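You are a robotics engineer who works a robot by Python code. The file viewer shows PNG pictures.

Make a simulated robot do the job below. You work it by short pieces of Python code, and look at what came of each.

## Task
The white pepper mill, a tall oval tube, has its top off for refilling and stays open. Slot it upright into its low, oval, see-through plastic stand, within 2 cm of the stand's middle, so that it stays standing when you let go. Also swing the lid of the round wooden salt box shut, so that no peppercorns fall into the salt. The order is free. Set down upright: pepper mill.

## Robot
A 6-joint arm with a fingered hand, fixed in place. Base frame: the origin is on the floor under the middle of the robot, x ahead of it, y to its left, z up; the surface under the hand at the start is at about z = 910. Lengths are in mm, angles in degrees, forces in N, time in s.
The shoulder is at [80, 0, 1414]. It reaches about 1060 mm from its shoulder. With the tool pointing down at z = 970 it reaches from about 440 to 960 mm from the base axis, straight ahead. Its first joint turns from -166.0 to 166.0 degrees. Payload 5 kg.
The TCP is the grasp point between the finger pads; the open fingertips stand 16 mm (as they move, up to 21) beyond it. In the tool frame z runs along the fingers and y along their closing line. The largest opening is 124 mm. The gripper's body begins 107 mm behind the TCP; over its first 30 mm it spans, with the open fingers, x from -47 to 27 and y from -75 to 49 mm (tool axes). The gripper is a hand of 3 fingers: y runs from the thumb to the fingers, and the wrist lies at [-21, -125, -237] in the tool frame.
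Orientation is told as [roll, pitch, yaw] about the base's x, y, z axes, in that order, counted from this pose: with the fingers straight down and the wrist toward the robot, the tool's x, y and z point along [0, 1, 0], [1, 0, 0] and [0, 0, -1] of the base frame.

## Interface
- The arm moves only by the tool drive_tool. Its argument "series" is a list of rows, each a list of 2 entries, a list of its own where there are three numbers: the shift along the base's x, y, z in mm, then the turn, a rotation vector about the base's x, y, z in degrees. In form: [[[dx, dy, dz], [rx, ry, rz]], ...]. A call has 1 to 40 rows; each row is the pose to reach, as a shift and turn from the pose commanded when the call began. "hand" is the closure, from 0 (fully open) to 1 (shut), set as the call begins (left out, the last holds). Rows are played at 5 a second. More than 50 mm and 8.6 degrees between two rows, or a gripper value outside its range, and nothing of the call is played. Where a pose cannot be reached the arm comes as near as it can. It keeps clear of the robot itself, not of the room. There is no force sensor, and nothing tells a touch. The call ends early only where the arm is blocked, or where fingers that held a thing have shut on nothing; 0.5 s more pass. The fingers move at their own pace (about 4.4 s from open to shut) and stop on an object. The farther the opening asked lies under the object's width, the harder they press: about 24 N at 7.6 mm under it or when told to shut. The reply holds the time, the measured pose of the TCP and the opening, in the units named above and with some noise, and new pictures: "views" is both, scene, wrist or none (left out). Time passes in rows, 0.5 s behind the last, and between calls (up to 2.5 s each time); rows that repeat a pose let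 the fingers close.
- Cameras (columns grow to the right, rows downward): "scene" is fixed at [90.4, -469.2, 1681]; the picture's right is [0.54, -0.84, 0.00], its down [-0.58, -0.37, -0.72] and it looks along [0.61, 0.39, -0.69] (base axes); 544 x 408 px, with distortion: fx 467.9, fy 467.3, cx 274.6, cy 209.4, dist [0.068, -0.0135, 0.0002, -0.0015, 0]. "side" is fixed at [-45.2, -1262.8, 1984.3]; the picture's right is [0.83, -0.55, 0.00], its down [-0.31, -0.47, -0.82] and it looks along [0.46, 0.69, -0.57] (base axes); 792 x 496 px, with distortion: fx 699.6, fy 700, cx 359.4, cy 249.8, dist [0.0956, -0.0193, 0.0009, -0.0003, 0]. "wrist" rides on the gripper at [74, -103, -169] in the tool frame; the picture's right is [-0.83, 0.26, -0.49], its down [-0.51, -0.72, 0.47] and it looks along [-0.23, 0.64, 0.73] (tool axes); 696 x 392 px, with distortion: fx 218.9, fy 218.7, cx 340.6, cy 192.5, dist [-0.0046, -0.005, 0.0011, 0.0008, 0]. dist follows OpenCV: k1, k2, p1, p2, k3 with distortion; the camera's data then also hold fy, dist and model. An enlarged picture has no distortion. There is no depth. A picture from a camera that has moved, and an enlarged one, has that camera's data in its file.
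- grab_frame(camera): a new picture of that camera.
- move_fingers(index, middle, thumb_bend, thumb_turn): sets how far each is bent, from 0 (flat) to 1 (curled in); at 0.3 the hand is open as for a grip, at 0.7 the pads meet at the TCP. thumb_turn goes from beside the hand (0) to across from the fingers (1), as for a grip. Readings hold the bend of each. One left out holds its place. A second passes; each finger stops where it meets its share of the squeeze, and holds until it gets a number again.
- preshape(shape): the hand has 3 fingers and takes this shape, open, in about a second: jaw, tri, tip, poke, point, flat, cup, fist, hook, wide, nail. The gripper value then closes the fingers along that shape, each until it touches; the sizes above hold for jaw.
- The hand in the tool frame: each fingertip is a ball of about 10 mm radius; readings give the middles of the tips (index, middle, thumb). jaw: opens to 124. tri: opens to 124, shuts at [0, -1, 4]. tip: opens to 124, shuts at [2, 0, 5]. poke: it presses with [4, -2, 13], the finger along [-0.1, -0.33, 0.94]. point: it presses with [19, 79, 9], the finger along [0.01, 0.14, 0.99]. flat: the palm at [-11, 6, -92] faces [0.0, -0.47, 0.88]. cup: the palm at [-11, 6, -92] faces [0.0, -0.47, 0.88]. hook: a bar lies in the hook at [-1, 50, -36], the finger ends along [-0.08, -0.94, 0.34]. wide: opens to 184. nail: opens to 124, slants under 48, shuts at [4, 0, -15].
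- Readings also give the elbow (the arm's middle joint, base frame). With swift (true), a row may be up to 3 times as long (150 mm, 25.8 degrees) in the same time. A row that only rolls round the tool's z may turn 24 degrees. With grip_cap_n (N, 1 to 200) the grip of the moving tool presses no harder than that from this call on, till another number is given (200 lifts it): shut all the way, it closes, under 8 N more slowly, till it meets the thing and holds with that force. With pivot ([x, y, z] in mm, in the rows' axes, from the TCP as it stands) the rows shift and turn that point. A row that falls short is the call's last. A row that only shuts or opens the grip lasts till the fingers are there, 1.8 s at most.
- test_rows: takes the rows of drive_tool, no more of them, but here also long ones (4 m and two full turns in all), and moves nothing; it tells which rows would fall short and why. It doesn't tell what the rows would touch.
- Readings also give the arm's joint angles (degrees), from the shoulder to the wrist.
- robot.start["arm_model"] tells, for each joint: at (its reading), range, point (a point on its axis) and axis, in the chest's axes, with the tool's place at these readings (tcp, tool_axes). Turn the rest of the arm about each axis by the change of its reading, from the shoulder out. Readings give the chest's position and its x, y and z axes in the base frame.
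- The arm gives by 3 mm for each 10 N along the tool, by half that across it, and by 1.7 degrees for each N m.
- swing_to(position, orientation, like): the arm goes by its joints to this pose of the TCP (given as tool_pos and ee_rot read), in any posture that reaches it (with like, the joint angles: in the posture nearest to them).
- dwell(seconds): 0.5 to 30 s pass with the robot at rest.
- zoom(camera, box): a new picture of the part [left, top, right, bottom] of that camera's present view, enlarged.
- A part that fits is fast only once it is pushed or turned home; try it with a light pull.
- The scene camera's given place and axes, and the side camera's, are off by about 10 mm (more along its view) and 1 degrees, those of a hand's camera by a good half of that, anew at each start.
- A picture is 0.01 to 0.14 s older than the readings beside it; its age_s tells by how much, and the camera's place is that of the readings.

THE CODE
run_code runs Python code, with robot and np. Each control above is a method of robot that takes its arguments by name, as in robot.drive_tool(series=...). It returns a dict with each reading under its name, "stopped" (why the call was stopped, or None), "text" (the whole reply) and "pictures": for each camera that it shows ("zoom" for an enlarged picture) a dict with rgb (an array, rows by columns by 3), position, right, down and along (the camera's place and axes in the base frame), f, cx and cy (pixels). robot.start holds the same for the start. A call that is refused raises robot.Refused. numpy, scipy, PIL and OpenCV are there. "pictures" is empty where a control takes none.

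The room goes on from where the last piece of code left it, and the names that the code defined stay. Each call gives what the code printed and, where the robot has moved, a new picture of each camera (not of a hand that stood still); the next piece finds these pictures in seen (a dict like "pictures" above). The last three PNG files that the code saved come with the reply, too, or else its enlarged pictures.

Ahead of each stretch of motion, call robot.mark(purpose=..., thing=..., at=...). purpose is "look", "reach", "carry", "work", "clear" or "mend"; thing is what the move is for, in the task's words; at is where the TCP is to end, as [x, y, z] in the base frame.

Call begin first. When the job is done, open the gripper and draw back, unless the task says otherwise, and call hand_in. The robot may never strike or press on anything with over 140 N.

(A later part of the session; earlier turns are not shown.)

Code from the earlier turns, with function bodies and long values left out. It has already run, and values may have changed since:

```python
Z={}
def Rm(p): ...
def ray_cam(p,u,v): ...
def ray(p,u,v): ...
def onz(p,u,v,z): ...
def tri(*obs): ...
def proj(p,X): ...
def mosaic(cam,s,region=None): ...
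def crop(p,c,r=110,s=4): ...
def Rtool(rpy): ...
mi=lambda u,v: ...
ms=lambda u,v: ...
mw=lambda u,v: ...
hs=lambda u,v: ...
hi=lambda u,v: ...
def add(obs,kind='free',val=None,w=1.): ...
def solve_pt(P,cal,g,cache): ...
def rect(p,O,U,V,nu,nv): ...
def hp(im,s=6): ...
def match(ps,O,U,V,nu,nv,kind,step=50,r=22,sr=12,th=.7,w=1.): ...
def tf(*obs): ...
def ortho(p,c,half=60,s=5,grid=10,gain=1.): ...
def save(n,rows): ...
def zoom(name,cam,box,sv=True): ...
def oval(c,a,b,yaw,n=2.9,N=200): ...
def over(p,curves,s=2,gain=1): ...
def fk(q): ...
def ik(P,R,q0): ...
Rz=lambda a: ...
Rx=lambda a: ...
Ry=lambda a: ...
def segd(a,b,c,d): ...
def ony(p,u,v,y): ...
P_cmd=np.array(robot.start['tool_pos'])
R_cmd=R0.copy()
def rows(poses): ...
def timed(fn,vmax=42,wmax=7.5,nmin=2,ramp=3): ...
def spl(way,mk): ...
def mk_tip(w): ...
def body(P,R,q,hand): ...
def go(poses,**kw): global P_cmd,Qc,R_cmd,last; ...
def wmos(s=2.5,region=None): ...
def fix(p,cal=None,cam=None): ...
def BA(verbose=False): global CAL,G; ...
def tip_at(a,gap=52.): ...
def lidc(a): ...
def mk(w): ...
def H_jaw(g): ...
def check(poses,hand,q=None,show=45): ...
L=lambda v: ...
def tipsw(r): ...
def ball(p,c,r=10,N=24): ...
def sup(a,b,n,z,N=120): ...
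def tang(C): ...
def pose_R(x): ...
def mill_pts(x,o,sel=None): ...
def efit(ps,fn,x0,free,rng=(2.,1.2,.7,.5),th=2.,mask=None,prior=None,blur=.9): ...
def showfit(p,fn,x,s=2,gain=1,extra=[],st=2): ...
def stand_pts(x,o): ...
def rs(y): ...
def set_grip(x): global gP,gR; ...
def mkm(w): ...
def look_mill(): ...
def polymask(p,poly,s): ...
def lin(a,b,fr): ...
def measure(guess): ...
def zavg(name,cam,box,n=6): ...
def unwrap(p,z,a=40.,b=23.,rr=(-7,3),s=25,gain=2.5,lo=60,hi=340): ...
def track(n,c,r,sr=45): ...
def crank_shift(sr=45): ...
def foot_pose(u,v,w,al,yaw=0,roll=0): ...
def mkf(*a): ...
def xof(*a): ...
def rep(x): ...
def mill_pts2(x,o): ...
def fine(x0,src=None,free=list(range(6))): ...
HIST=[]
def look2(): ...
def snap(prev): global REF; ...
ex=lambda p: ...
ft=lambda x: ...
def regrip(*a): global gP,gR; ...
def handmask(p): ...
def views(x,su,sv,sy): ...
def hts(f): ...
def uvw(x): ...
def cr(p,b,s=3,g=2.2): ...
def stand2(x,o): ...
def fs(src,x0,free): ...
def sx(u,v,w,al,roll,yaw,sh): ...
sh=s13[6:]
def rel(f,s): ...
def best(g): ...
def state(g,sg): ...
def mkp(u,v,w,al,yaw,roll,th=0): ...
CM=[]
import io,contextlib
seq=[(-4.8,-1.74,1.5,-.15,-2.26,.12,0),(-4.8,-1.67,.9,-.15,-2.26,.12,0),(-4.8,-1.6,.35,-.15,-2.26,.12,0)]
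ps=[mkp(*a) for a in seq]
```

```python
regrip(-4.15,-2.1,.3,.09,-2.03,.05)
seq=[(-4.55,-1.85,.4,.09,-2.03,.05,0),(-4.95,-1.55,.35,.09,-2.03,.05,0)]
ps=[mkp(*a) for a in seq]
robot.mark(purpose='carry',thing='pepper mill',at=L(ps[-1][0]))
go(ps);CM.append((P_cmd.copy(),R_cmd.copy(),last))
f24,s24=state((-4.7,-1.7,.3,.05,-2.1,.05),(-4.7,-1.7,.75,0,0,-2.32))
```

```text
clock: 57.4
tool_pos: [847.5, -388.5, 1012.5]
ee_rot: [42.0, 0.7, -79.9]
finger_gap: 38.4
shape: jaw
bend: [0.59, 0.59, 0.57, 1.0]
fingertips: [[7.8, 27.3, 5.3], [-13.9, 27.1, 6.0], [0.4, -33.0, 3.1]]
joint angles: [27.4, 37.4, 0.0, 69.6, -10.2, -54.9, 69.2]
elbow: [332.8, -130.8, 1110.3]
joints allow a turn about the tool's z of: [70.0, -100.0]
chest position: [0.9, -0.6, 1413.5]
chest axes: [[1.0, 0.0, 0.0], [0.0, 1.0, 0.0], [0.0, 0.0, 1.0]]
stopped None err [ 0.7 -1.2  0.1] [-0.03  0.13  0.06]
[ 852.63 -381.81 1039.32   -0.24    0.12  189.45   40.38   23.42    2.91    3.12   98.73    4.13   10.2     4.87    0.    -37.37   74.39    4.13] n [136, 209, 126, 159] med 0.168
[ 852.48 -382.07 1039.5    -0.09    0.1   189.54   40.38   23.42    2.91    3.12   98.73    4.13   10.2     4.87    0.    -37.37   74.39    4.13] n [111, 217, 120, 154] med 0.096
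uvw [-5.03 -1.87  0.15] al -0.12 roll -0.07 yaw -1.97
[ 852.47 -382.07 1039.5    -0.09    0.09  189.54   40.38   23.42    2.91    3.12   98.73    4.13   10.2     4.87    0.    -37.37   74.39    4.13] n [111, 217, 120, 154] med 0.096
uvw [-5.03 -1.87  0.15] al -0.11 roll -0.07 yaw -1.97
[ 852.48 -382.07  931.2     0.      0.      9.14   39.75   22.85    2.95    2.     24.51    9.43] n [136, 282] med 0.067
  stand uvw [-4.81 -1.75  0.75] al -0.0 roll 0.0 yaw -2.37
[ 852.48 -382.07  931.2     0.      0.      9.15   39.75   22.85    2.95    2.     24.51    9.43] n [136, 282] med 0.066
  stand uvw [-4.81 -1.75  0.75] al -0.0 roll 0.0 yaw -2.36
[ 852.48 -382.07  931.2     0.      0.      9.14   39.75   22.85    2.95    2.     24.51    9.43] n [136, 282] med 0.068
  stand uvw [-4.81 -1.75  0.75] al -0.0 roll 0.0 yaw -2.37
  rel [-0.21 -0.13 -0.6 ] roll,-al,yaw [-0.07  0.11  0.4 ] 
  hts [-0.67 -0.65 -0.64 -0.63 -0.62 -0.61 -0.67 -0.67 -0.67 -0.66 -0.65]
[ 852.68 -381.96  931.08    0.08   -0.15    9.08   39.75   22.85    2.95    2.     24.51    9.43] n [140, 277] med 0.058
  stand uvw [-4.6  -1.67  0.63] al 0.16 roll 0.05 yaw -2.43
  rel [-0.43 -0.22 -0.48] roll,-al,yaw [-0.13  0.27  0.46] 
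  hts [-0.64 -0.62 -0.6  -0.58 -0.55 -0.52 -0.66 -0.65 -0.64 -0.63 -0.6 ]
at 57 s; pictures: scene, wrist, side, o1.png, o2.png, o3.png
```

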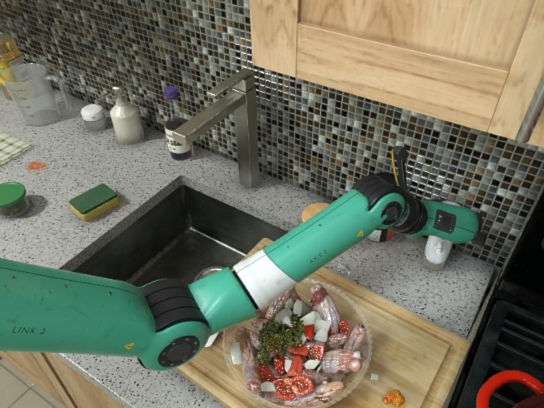

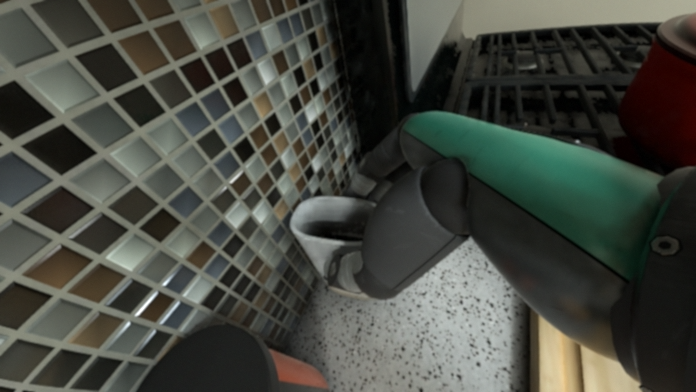

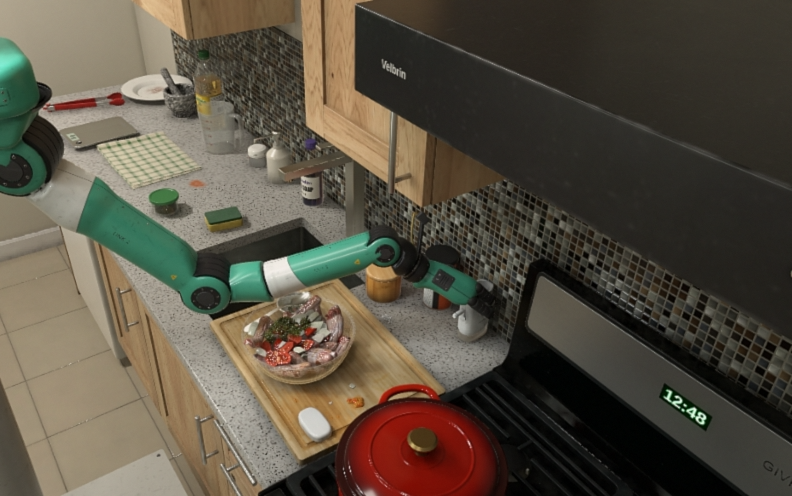

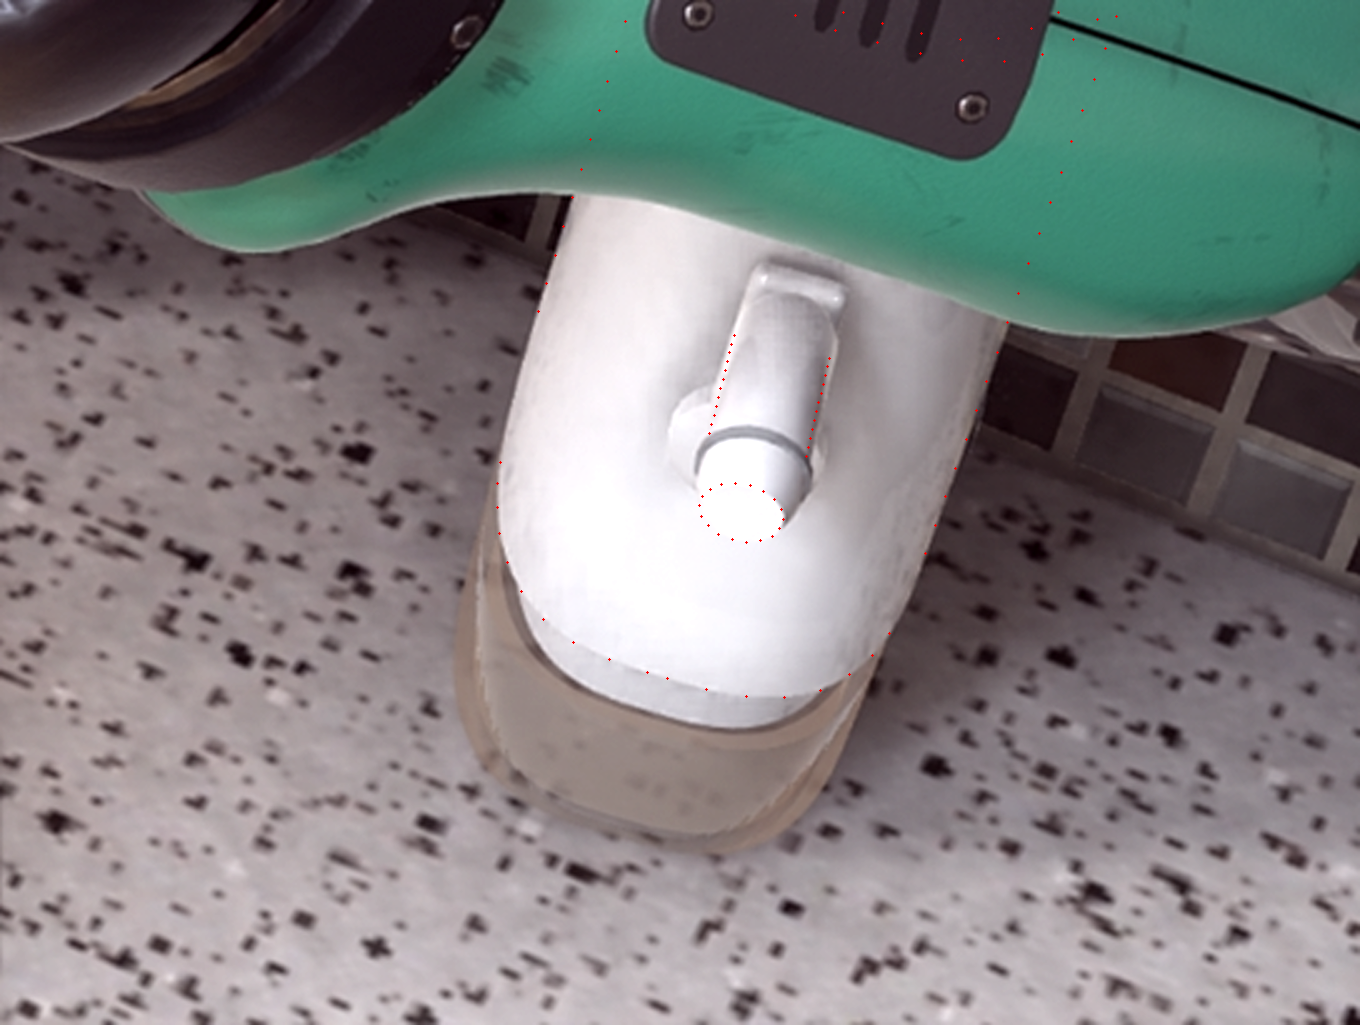

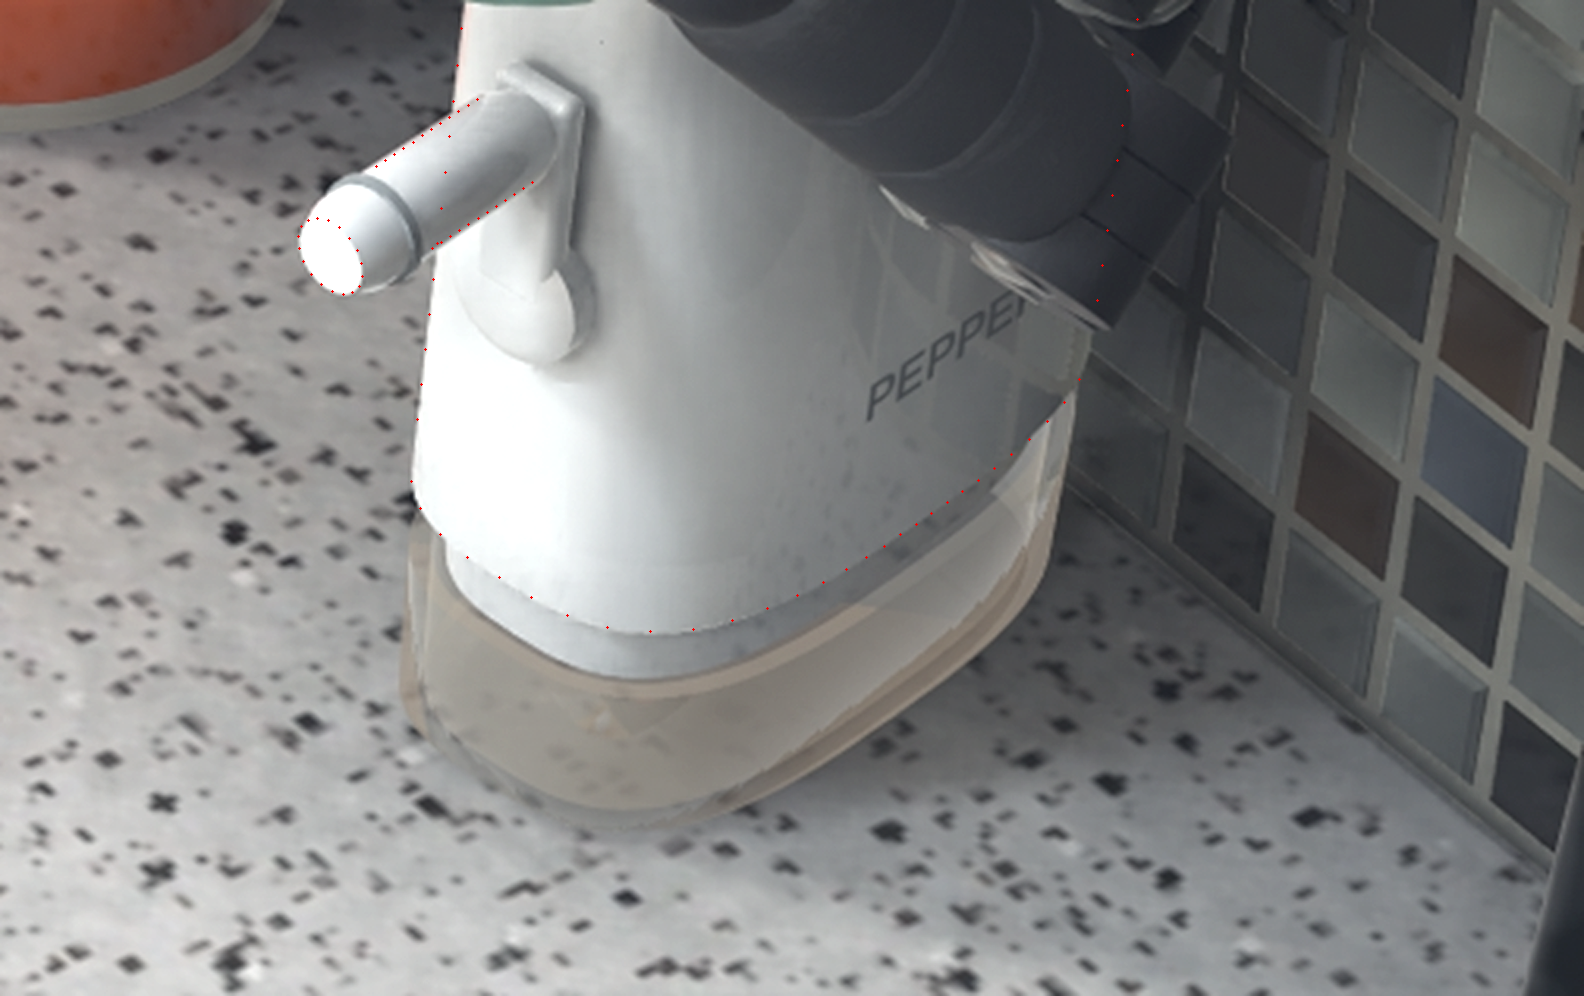

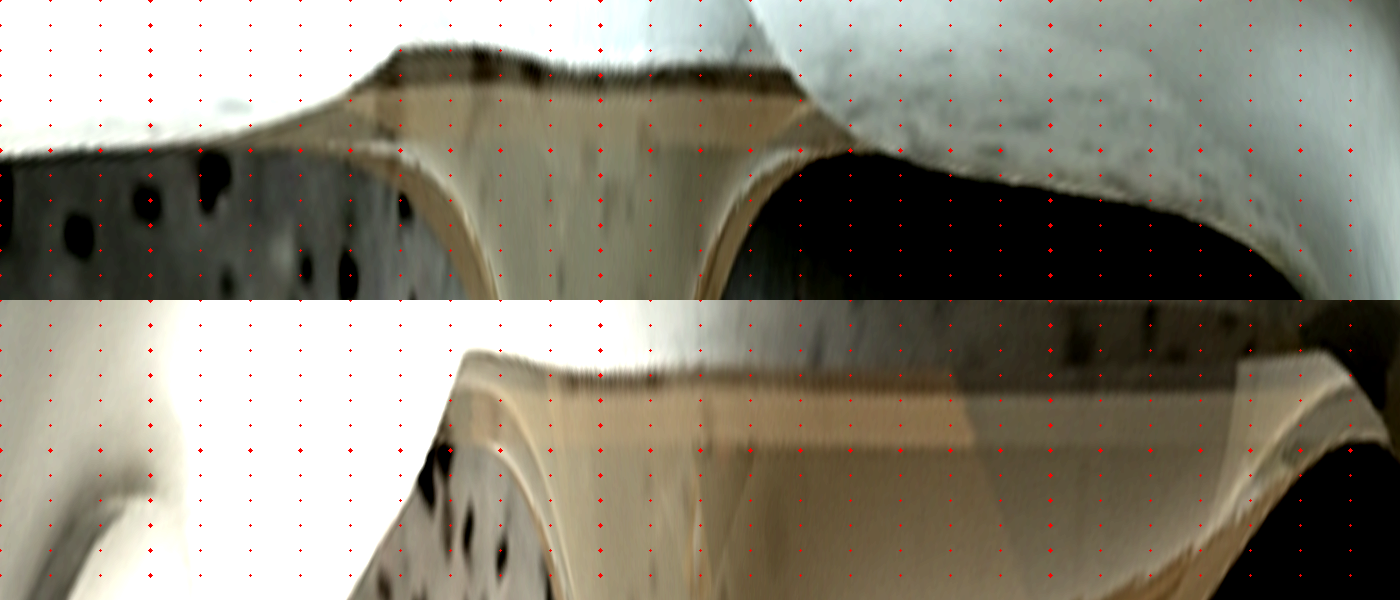

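```python
regrip(-5.03,-1.87,.15,-.11,-1.97,-.07)
seq=[(-5.0,-1.8,w,-.11,-1.97,-.07,0) for w in(-.8,-2.2,-4,-6,-8,-9.5)]
ps=[mkp(*a) for a in seq]
robot.mark(purpose='work',thing='pepper mill',at=L(ps[-1][0]))
go(ps);CM.append((P_cmd.copy(),R_cmd.copy(),last))
wg=last['tool_pos'][2]-1013.2
f25,s25=state((-4.9,-1.8,min(0,wg+.5),-.2,-2.0,0),(-4.8,-1.75,.75,0,0,-2.36))
```

```text
clock: 59.0
tool_pos: [849.9, -387.9, 1011.3]
ee_rot: [42.2, 0.4, -79.8]
finger_gap: 38.6
shape: jaw
bend: [0.59, 0.59, 0.57, 1.0]
fingertips: [[9.2, 28.1, 4.6], [-14.5, 27.4, 4.1], [0.3, -32.1, 3.9]]
joint angles: [27.4, 37.4, 0.0, 68.9, -10.5, -53.9, 69.3]
elbow: [331.7, -130.4, 1107.7]
joints allow a turn about the tool's z of: [70.0, -100.0]
chest position: [0.7, -0.5, 1413.5]
chest axes: [[1.0, 0.0, 0.0002], [0.0, 1.0, -0.0001], [-0.0002, 0.0001, 1.0]]
stopped None err [ 3.1 -0.7  8.5] [-0.29 -0.12  0.16]
[ 856.43 -382.   1037.13   -0.54    3.71  188.35   40.38   23.42    2.91    3.12   98.73    4.13   10.2     4.87    0.    -37.37   74.39    4.13] n [145, 217, 139, 159] med 0.173
[ 856.17 -382.28 1037.39   -0.35    3.62  188.41   40.38   23.42    2.91    3.12   98.73    4.13   10.2     4.87    0.    -37.37   74.39    4.13] n [131, 228, 135, 156] med 0.101
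uvw [-8.11 -1.97 -1.74] al -3.61 roll 0.37 yaw -3.1
[ 856.17 -382.27 1037.39   -0.36    3.62  188.41   40.38   23.42    2.91    3.12   98.73    4.13   10.2     4.87    0.    -37.37   74.39    4.13] n [131, 228, 135, 156] med 0.102
uvw [-8.11 -1.97 -1.74] al -3.62 roll 0.37 yaw -3.1
[ 852.75 -381.96  931.2     0.      0.     10.21   39.75   22.85    2.95    2.     24.51    9.43] n [90, 256] med 0.066
  stand uvw [-4.52 -1.69  0.75] al -0.0 roll 0.0 yaw -1.3
[ 852.75 -381.96  931.2     0.      0.     10.19   39.75   22.85    2.95    2.     24.51    9.43] n [90, 254] med 0.066
  stand uvw [-4.53 -1.69  0.75] al -0.0 roll 0.0 yaw -1.32
[ 852.75 -381.96  931.2     0.      0.     10.2    39.75   22.85    2.95    2.     24.51    9.43] n [90, 255] med 0.065
  stand uvw [-4.53 -1.69  0.75] al -0.0 roll 0.0 yaw -1.31
  rel [-3.58 -0.37 -2.49] roll,-al,yaw [ 0.23  3.63 -1.79] 
  hts [-4.78 -4.74 -4.56 -4.38 -4.07 -3.69 -4.69 -4.48 -4.29 -3.96 -3.58]
[ 853.61 -382.38  932.28    0.99   -2.71    8.54   39.75   22.85    2.95    2.     24.51    9.43] n [104, 278] med 0.069
  stand uvw [-3.77 -2.28  1.83] al 2.86 roll 0.43 yaw -2.97
  rel [-4.52  0.04 -3.36] roll,-al,yaw [-0.4   6.46 -0.16] 
  hts [-7.41 -7.24 -6.87 -6.51 -5.93 -5.25 -7.35 -7.05 -6.73 -6.18 -5.51]
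at 59 s; pictures: scene, wrist, side, o1.png, o2.png, o3.png
```

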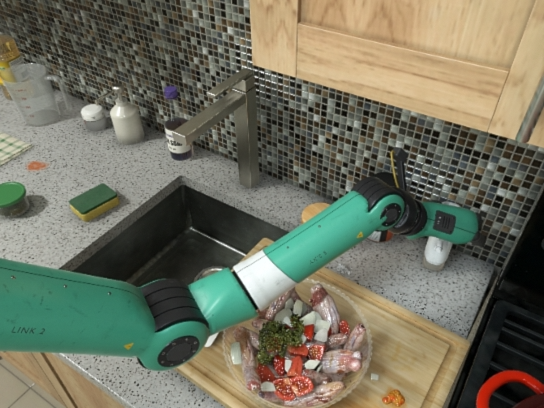

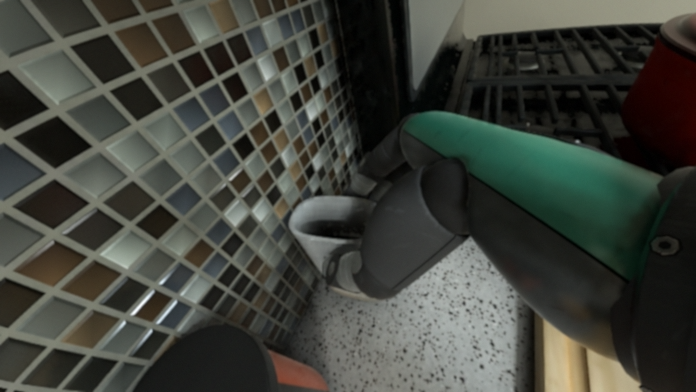

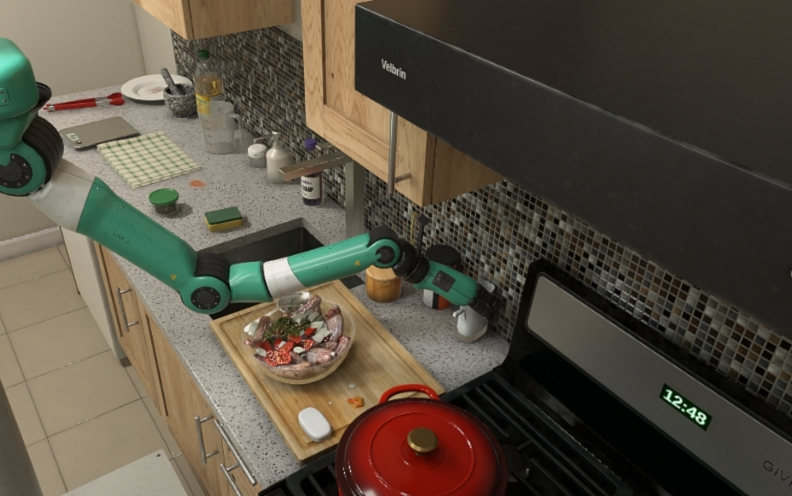

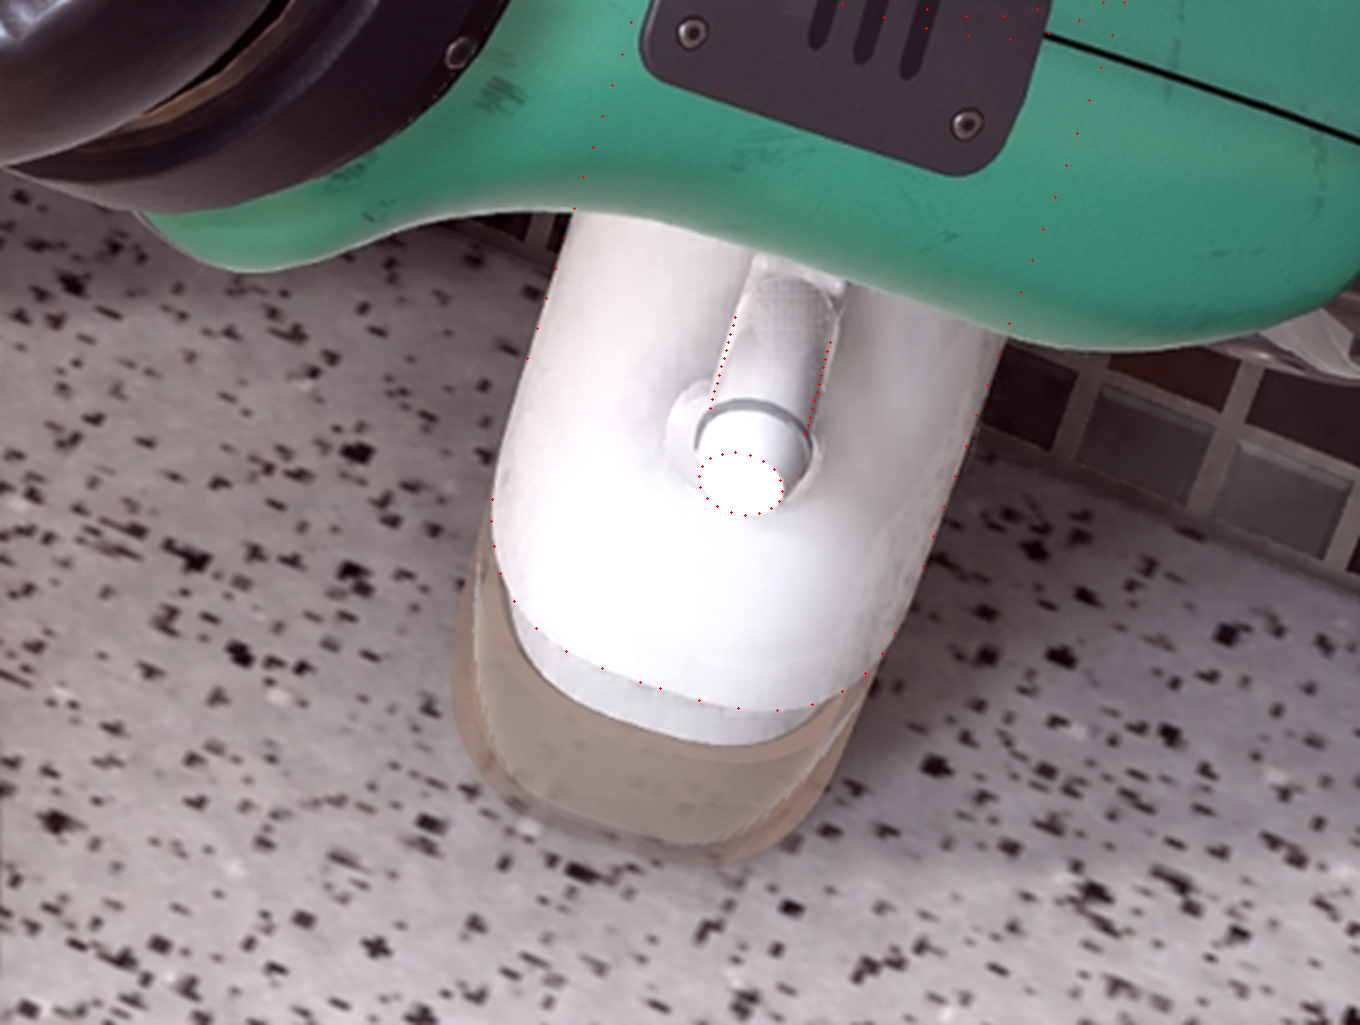

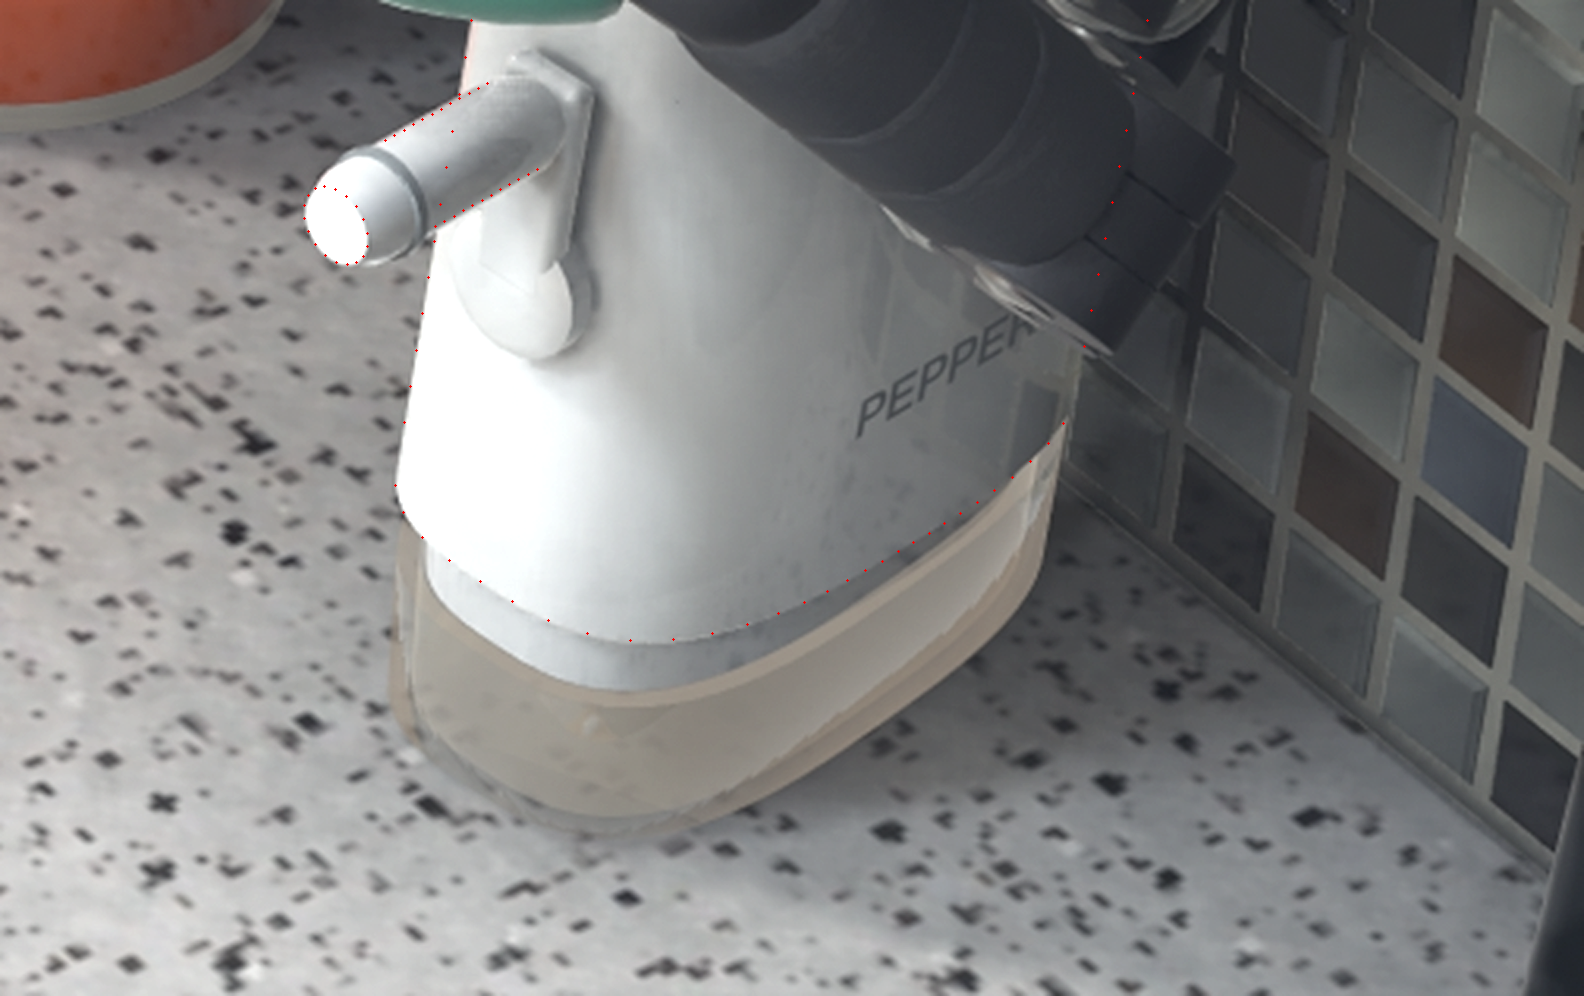

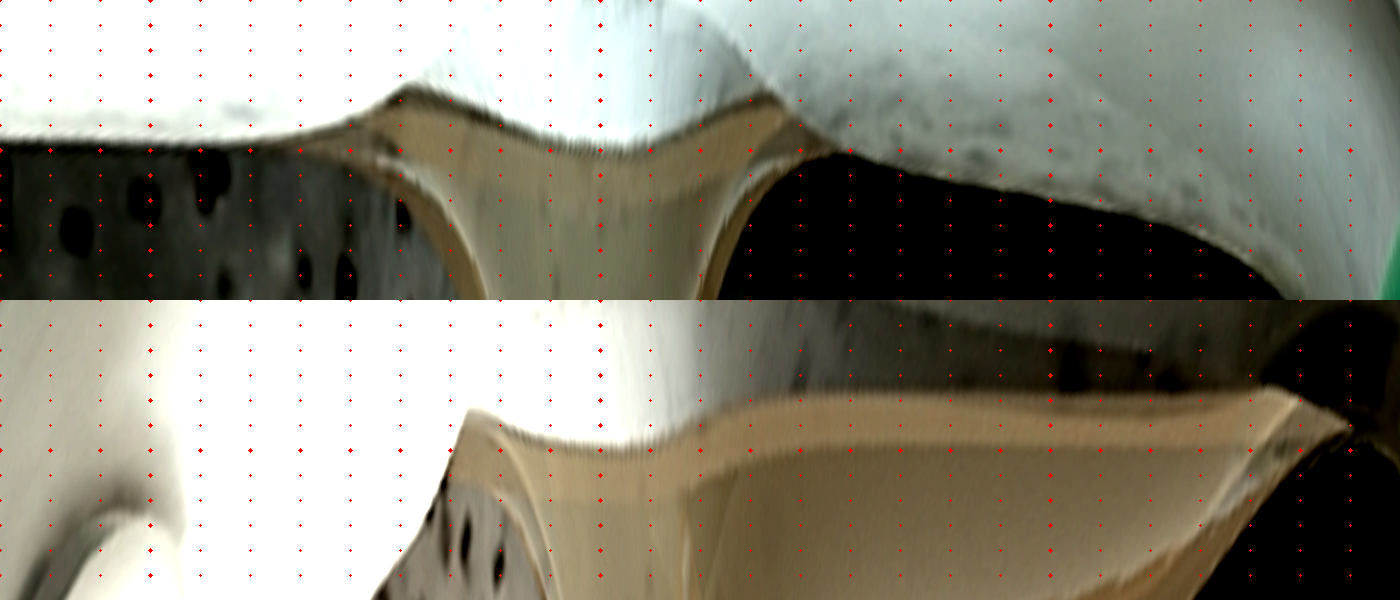

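```python
def standsearch(H,us,vs,als,yaws,rolls=(0,)):
    res=[]
    for al in als:
      for u_ in us:
       for v_ in vs:
        for y_ in yaws:
         for ro in rolls:
          with contextlib.redirect_stdout(io.StringIO()) as o:
            s=sx(u_,v_,.7+35*np.sin(np.radians(abs(al)))+18*np.sin(np.radians(abs(ro))),al,ro,y_,sh)
            try:
                s=efit([H['s_sc'],H['s_si']],stand2,s,list(range(6)),rng=(1.2,1,1,.8),th=.5,blur=1.4)
                for _ in range(2):s=fs(H,s,list(range(6)))
            except Exception as e: continue
          ln=o.getvalue().split('\n');print(ln[-3][ln[-3].index(' n ['):],ln[-2])
          nn=eval(ln[-3][ln[-3].index(' n [')+3:ln[-3].index(' med')]);res.append((sum(nn),s))
    return max(res,key=lambda a:a[0])[1]
s25=standsearch(HIST[-1],(-7.5,-6.5,-5.5),(-2,),(3,4.5,6),(-2.8,))
rel(f25,s25)
save('o1',[[showfit(Z['s_sc'],stand2,s25,2.5,1.3)]]);save('o2',[[showfit(Z['s_si'],stand2,s25,2,1.3)]])
```

```text
n [144, 302] med 0.072   stand uvw [-6.6  -1.77  1.12] al 0.77 roll 0.34 yaw -2.85
 n [148, 300] med 0.077   stand uvw [-6.63 -1.8   1.16] al 0.83 roll 0.33 yaw -2.9
 n [146, 302] med 0.069   stand uvw [-6.6  -1.78  1.14] al 0.79 roll 0.34 yaw -2.86
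 n [144, 302] med 0.071   stand uvw [-6.59 -1.78  1.13] al 0.77 roll 0.34 yaw -2.84
 n [115, 236] med 0.095   stand uvw [-4.98 -0.78  0.34] al 2.63 roll -5.14 yaw -3.97
 n [136, 216] med 0.154   stand uvw [-4.62 -2.87  4.24] al 9.17 roll -3.77 yaw -5.31
 n [110, 240] med 0.096   stand uvw [-4.98 -0.74  0.28] al 2.43 roll -5.13 yaw -3.84
 n [124, 207] med 0.149   stand uvw [-5.55 -3.    4.69] al 8.21 roll -2.8 yaw -3.48
 n [122, 207] med 0.134   stand uvw [-5.65 -3.04  4.75] al 8.15 roll -2.72 yaw -3.5
  rel [-1.51 -0.27 -2.88] roll,-al,yaw [-0.19  4.44 -0.21] 
  hts [-5.67 -5.57 -5.32 -5.08 -4.68 -4.21 -5.62 -5.41 -5.18 -4.8  -4.34]
at 59 s; pictures: o1.png, o2.png
```

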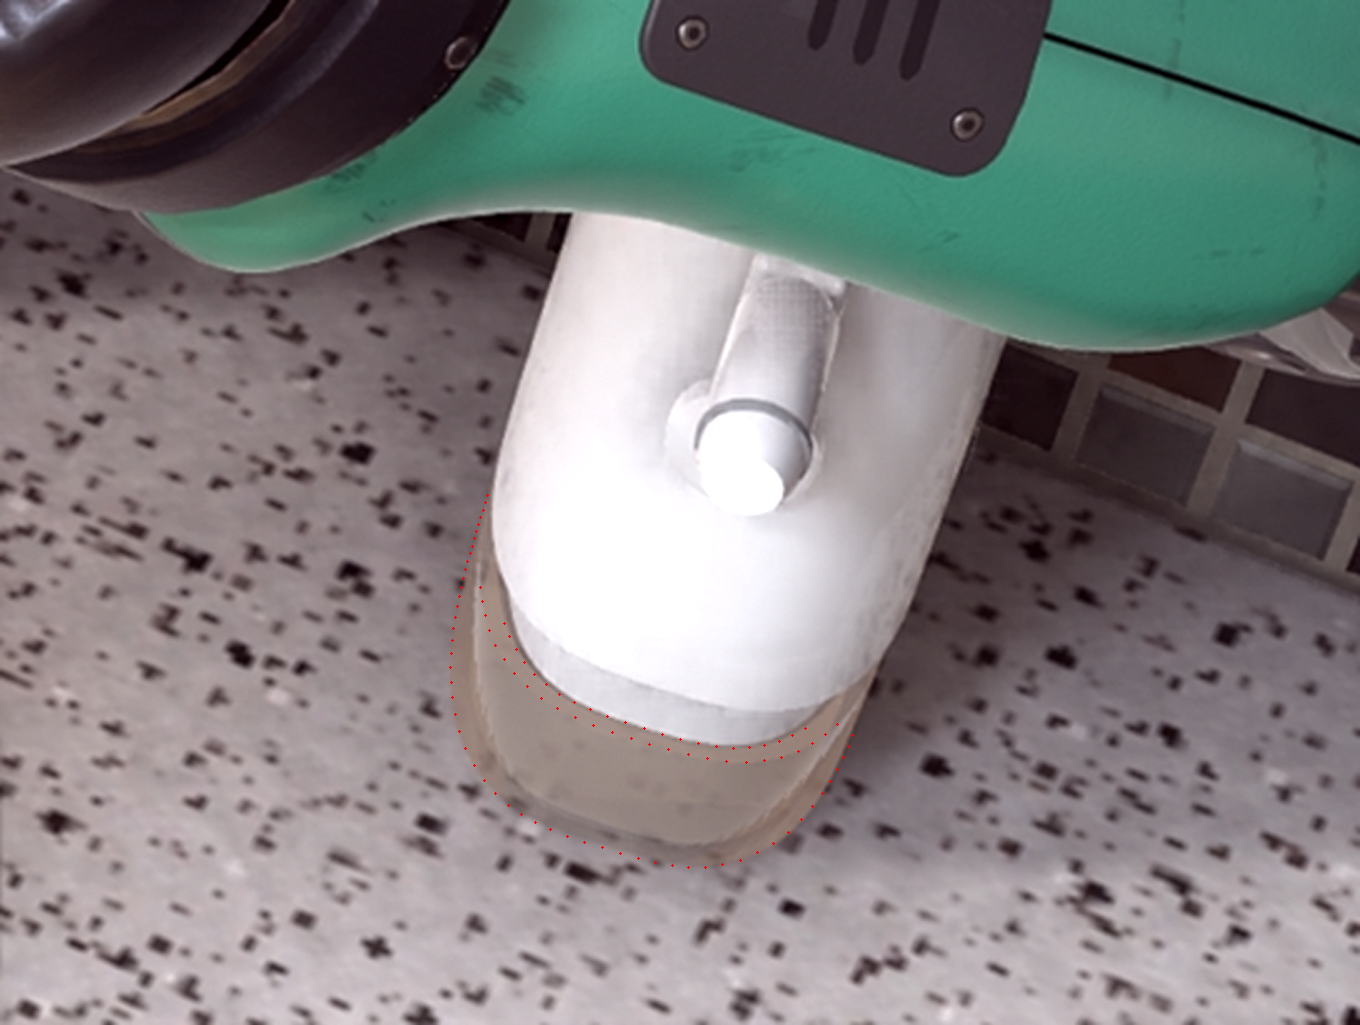

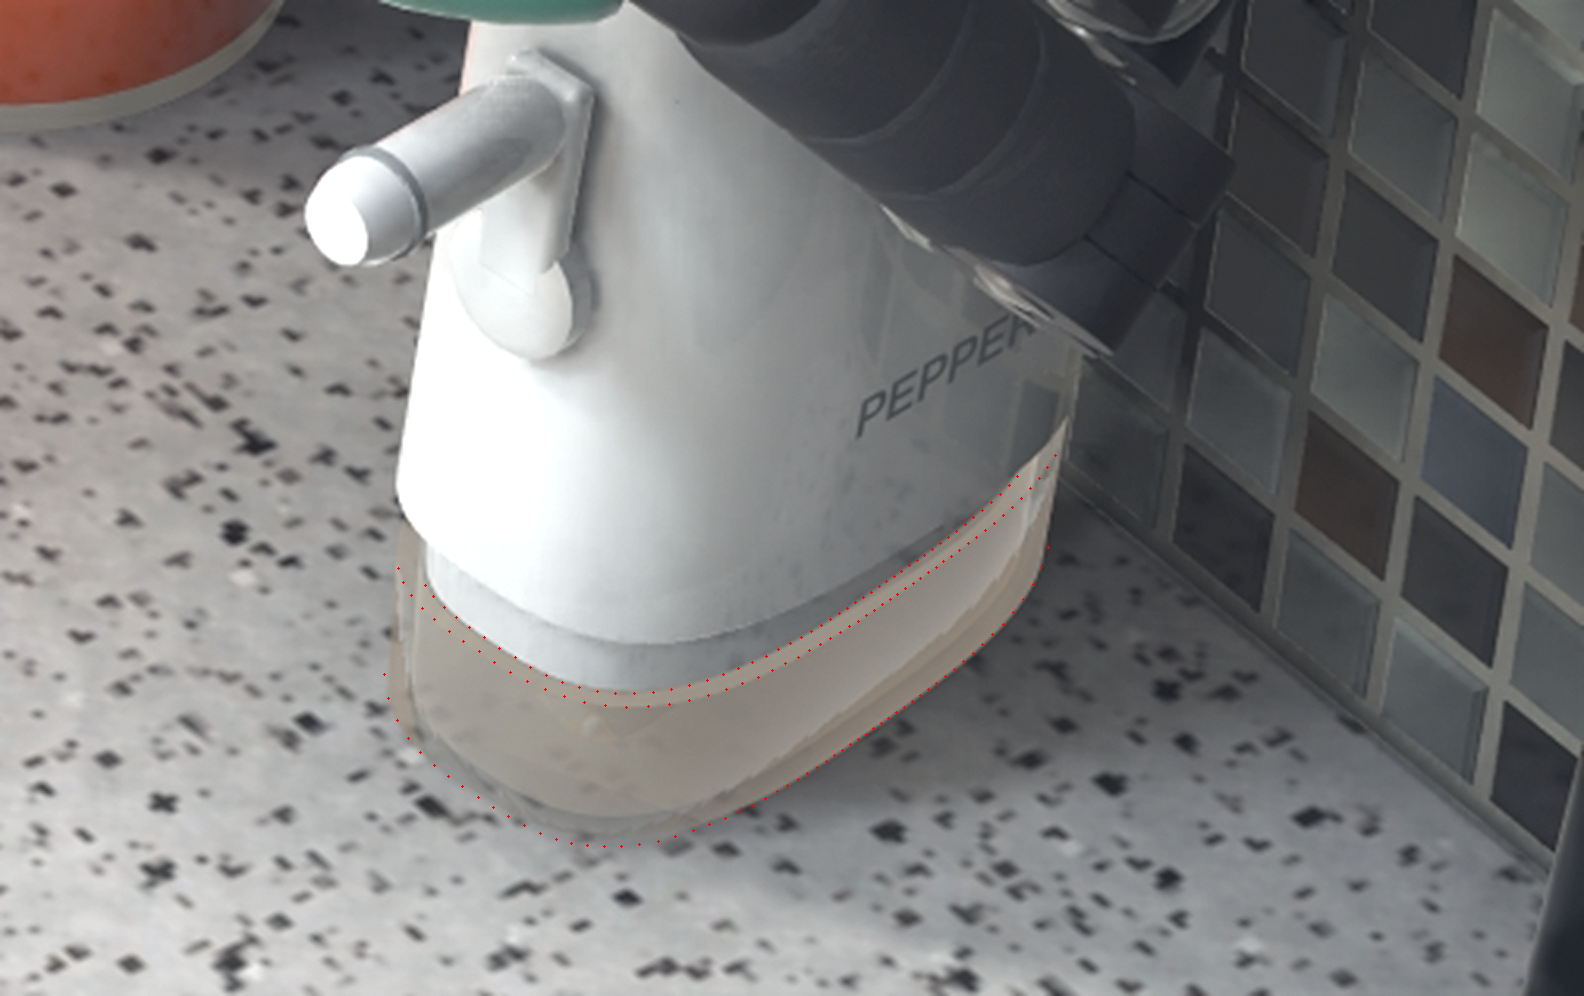

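```python
seq=[(-5.8,-1.8,-7,-.11,-2.1,0,0),(-6.7,-1.8,-4.2,-.11,-2.25,0,0),(-7.4,-1.75,-1.5,-.11,-2.4,0,0),(-7.5,-1.7,1.2,-.11,-2.5,0,0),(-6.8,-1.6,3.2,-.11,-2.55,0,0),(-6.1,-1.55,3.0,-.11,-2.55,0,0),(-6.0,-1.5,1.7,-.11,-2.55,0,0),(-6.0,-1.5,.7,-.11,-2.55,0,0)]
ps=[mkp(*a) for a in seq]
robot.mark(purpose='mend',thing='pepper mill',at=L(ps[-1][0]))
go(ps);CM.append((P_cmd.copy(),R_cmd.copy(),last))
f26,s26=state((-6.3,-1.6,1,-.3,-2.6,0),(-6.4,-1.7,.75,0,0,-2.8))
```

```text
clock: 61.0
tool_pos: [847.3, -387.2, 1015.5]
ee_rot: [42.6, 0.7, -80.4]
finger_gap: 37.9
shape: jaw
bend: [0.58, 0.58, 0.57, 1.0]
fingertips: [[7.9, 28.5, 5.1], [-14.8, 28.2, 5.6], [-0.1, -32.7, 3.0]]
joint angles: [27.3, 37.0, 0.0, 70.2, -10.7, -54.8, 70.0]
elbow: [328.3, -130.3, 1105.1]
joints allow a turn about the tool's z of: [70.0, -110.0]
chest position: [1.1, -0.7, 1413.5]
chest axes: [[1.0, 0.0, -0.0001], [0.0, 1.0, 0.0001], [0.0001, -0.0001, 1.0]]
stopped None err [ 1.6 -0.   2.5] [ 0.   -0.47  0.14]
[ 851.38 -381.4  1039.84    0.26   -0.26  188.8    40.38   23.42    2.91    3.12   98.73    4.13   10.2     4.87    0.    -37.37   74.39    4.13] n [141, 227, 124, 157] med 0.156
[ 851.27 -381.65 1039.98    0.42   -0.27  188.86   40.38   23.42    2.91    3.12   98.73    4.13   10.2     4.87    0.    -37.37   74.39    4.13] n [117, 226, 116, 156] med 0.096
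uvw [-5.25 -0.42  0.64] al 0.35 roll 0.35 yaw -2.65
[ 851.27 -381.64 1039.98    0.41   -0.27  188.86   40.38   23.42    2.91    3.12   98.73    4.13   10.2     4.87    0.    -37.37   74.39    4.13] n [115, 226, 116, 156] med 0.095
uvw [-5.26 -0.43  0.63] al 0.35 roll 0.35 yaw -2.65
[ 850.81 -382.28  931.2     0.      0.      8.54   39.75   22.85    2.95    2.     24.51    9.43] n [171, 304] med 0.066
  stand uvw [-6.49 -1.62  0.75] al -0.0 roll 0.0 yaw -2.97
[ 850.82 -382.28  931.2     0.      0.      8.55   39.75   22.85    2.95    2.     24.51    9.43] n [171, 304] med 0.066
  stand uvw [-6.49 -1.62  0.75] al -0.0 roll 0.0 yaw -2.96
[ 850.81 -382.28  931.2     0.      0.      8.54   39.75   22.85    2.95    2.     24.51    9.43] n [171, 304] med 0.066
  stand uvw [-6.49 -1.62  0.75] al -0.0 roll 0.0 yaw -2.97
  rel [ 1.17  1.25 -0.12] roll,-al,yaw [ 0.36 -0.33  0.32] 
  hts [ 0.09  0.03 -0.01 -0.05 -0.09 -0.13  0.13  0.14  0.14  0.13  0.1 ]
[ 851.02 -382.2   931.15    0.12   -0.25    8.42   39.75   22.85    2.95    2.     24.51    9.43] n [168, 299] med 0.047
  stand uvw [-6.28 -1.58  0.7 ] al 0.26 roll 0.06 yaw -3.09
  rel [ 0.95  1.21 -0.07] roll,-al,yaw [ 0.29 -0.07  0.44] 
  hts [-0.03 -0.07 -0.1  -0.11 -0.13 -0.14  0.01  0.03  0.04  0.04  0.04]
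at 61 s; pictures: scene, wrist, side, o1.png, o2.png, o3.png
```

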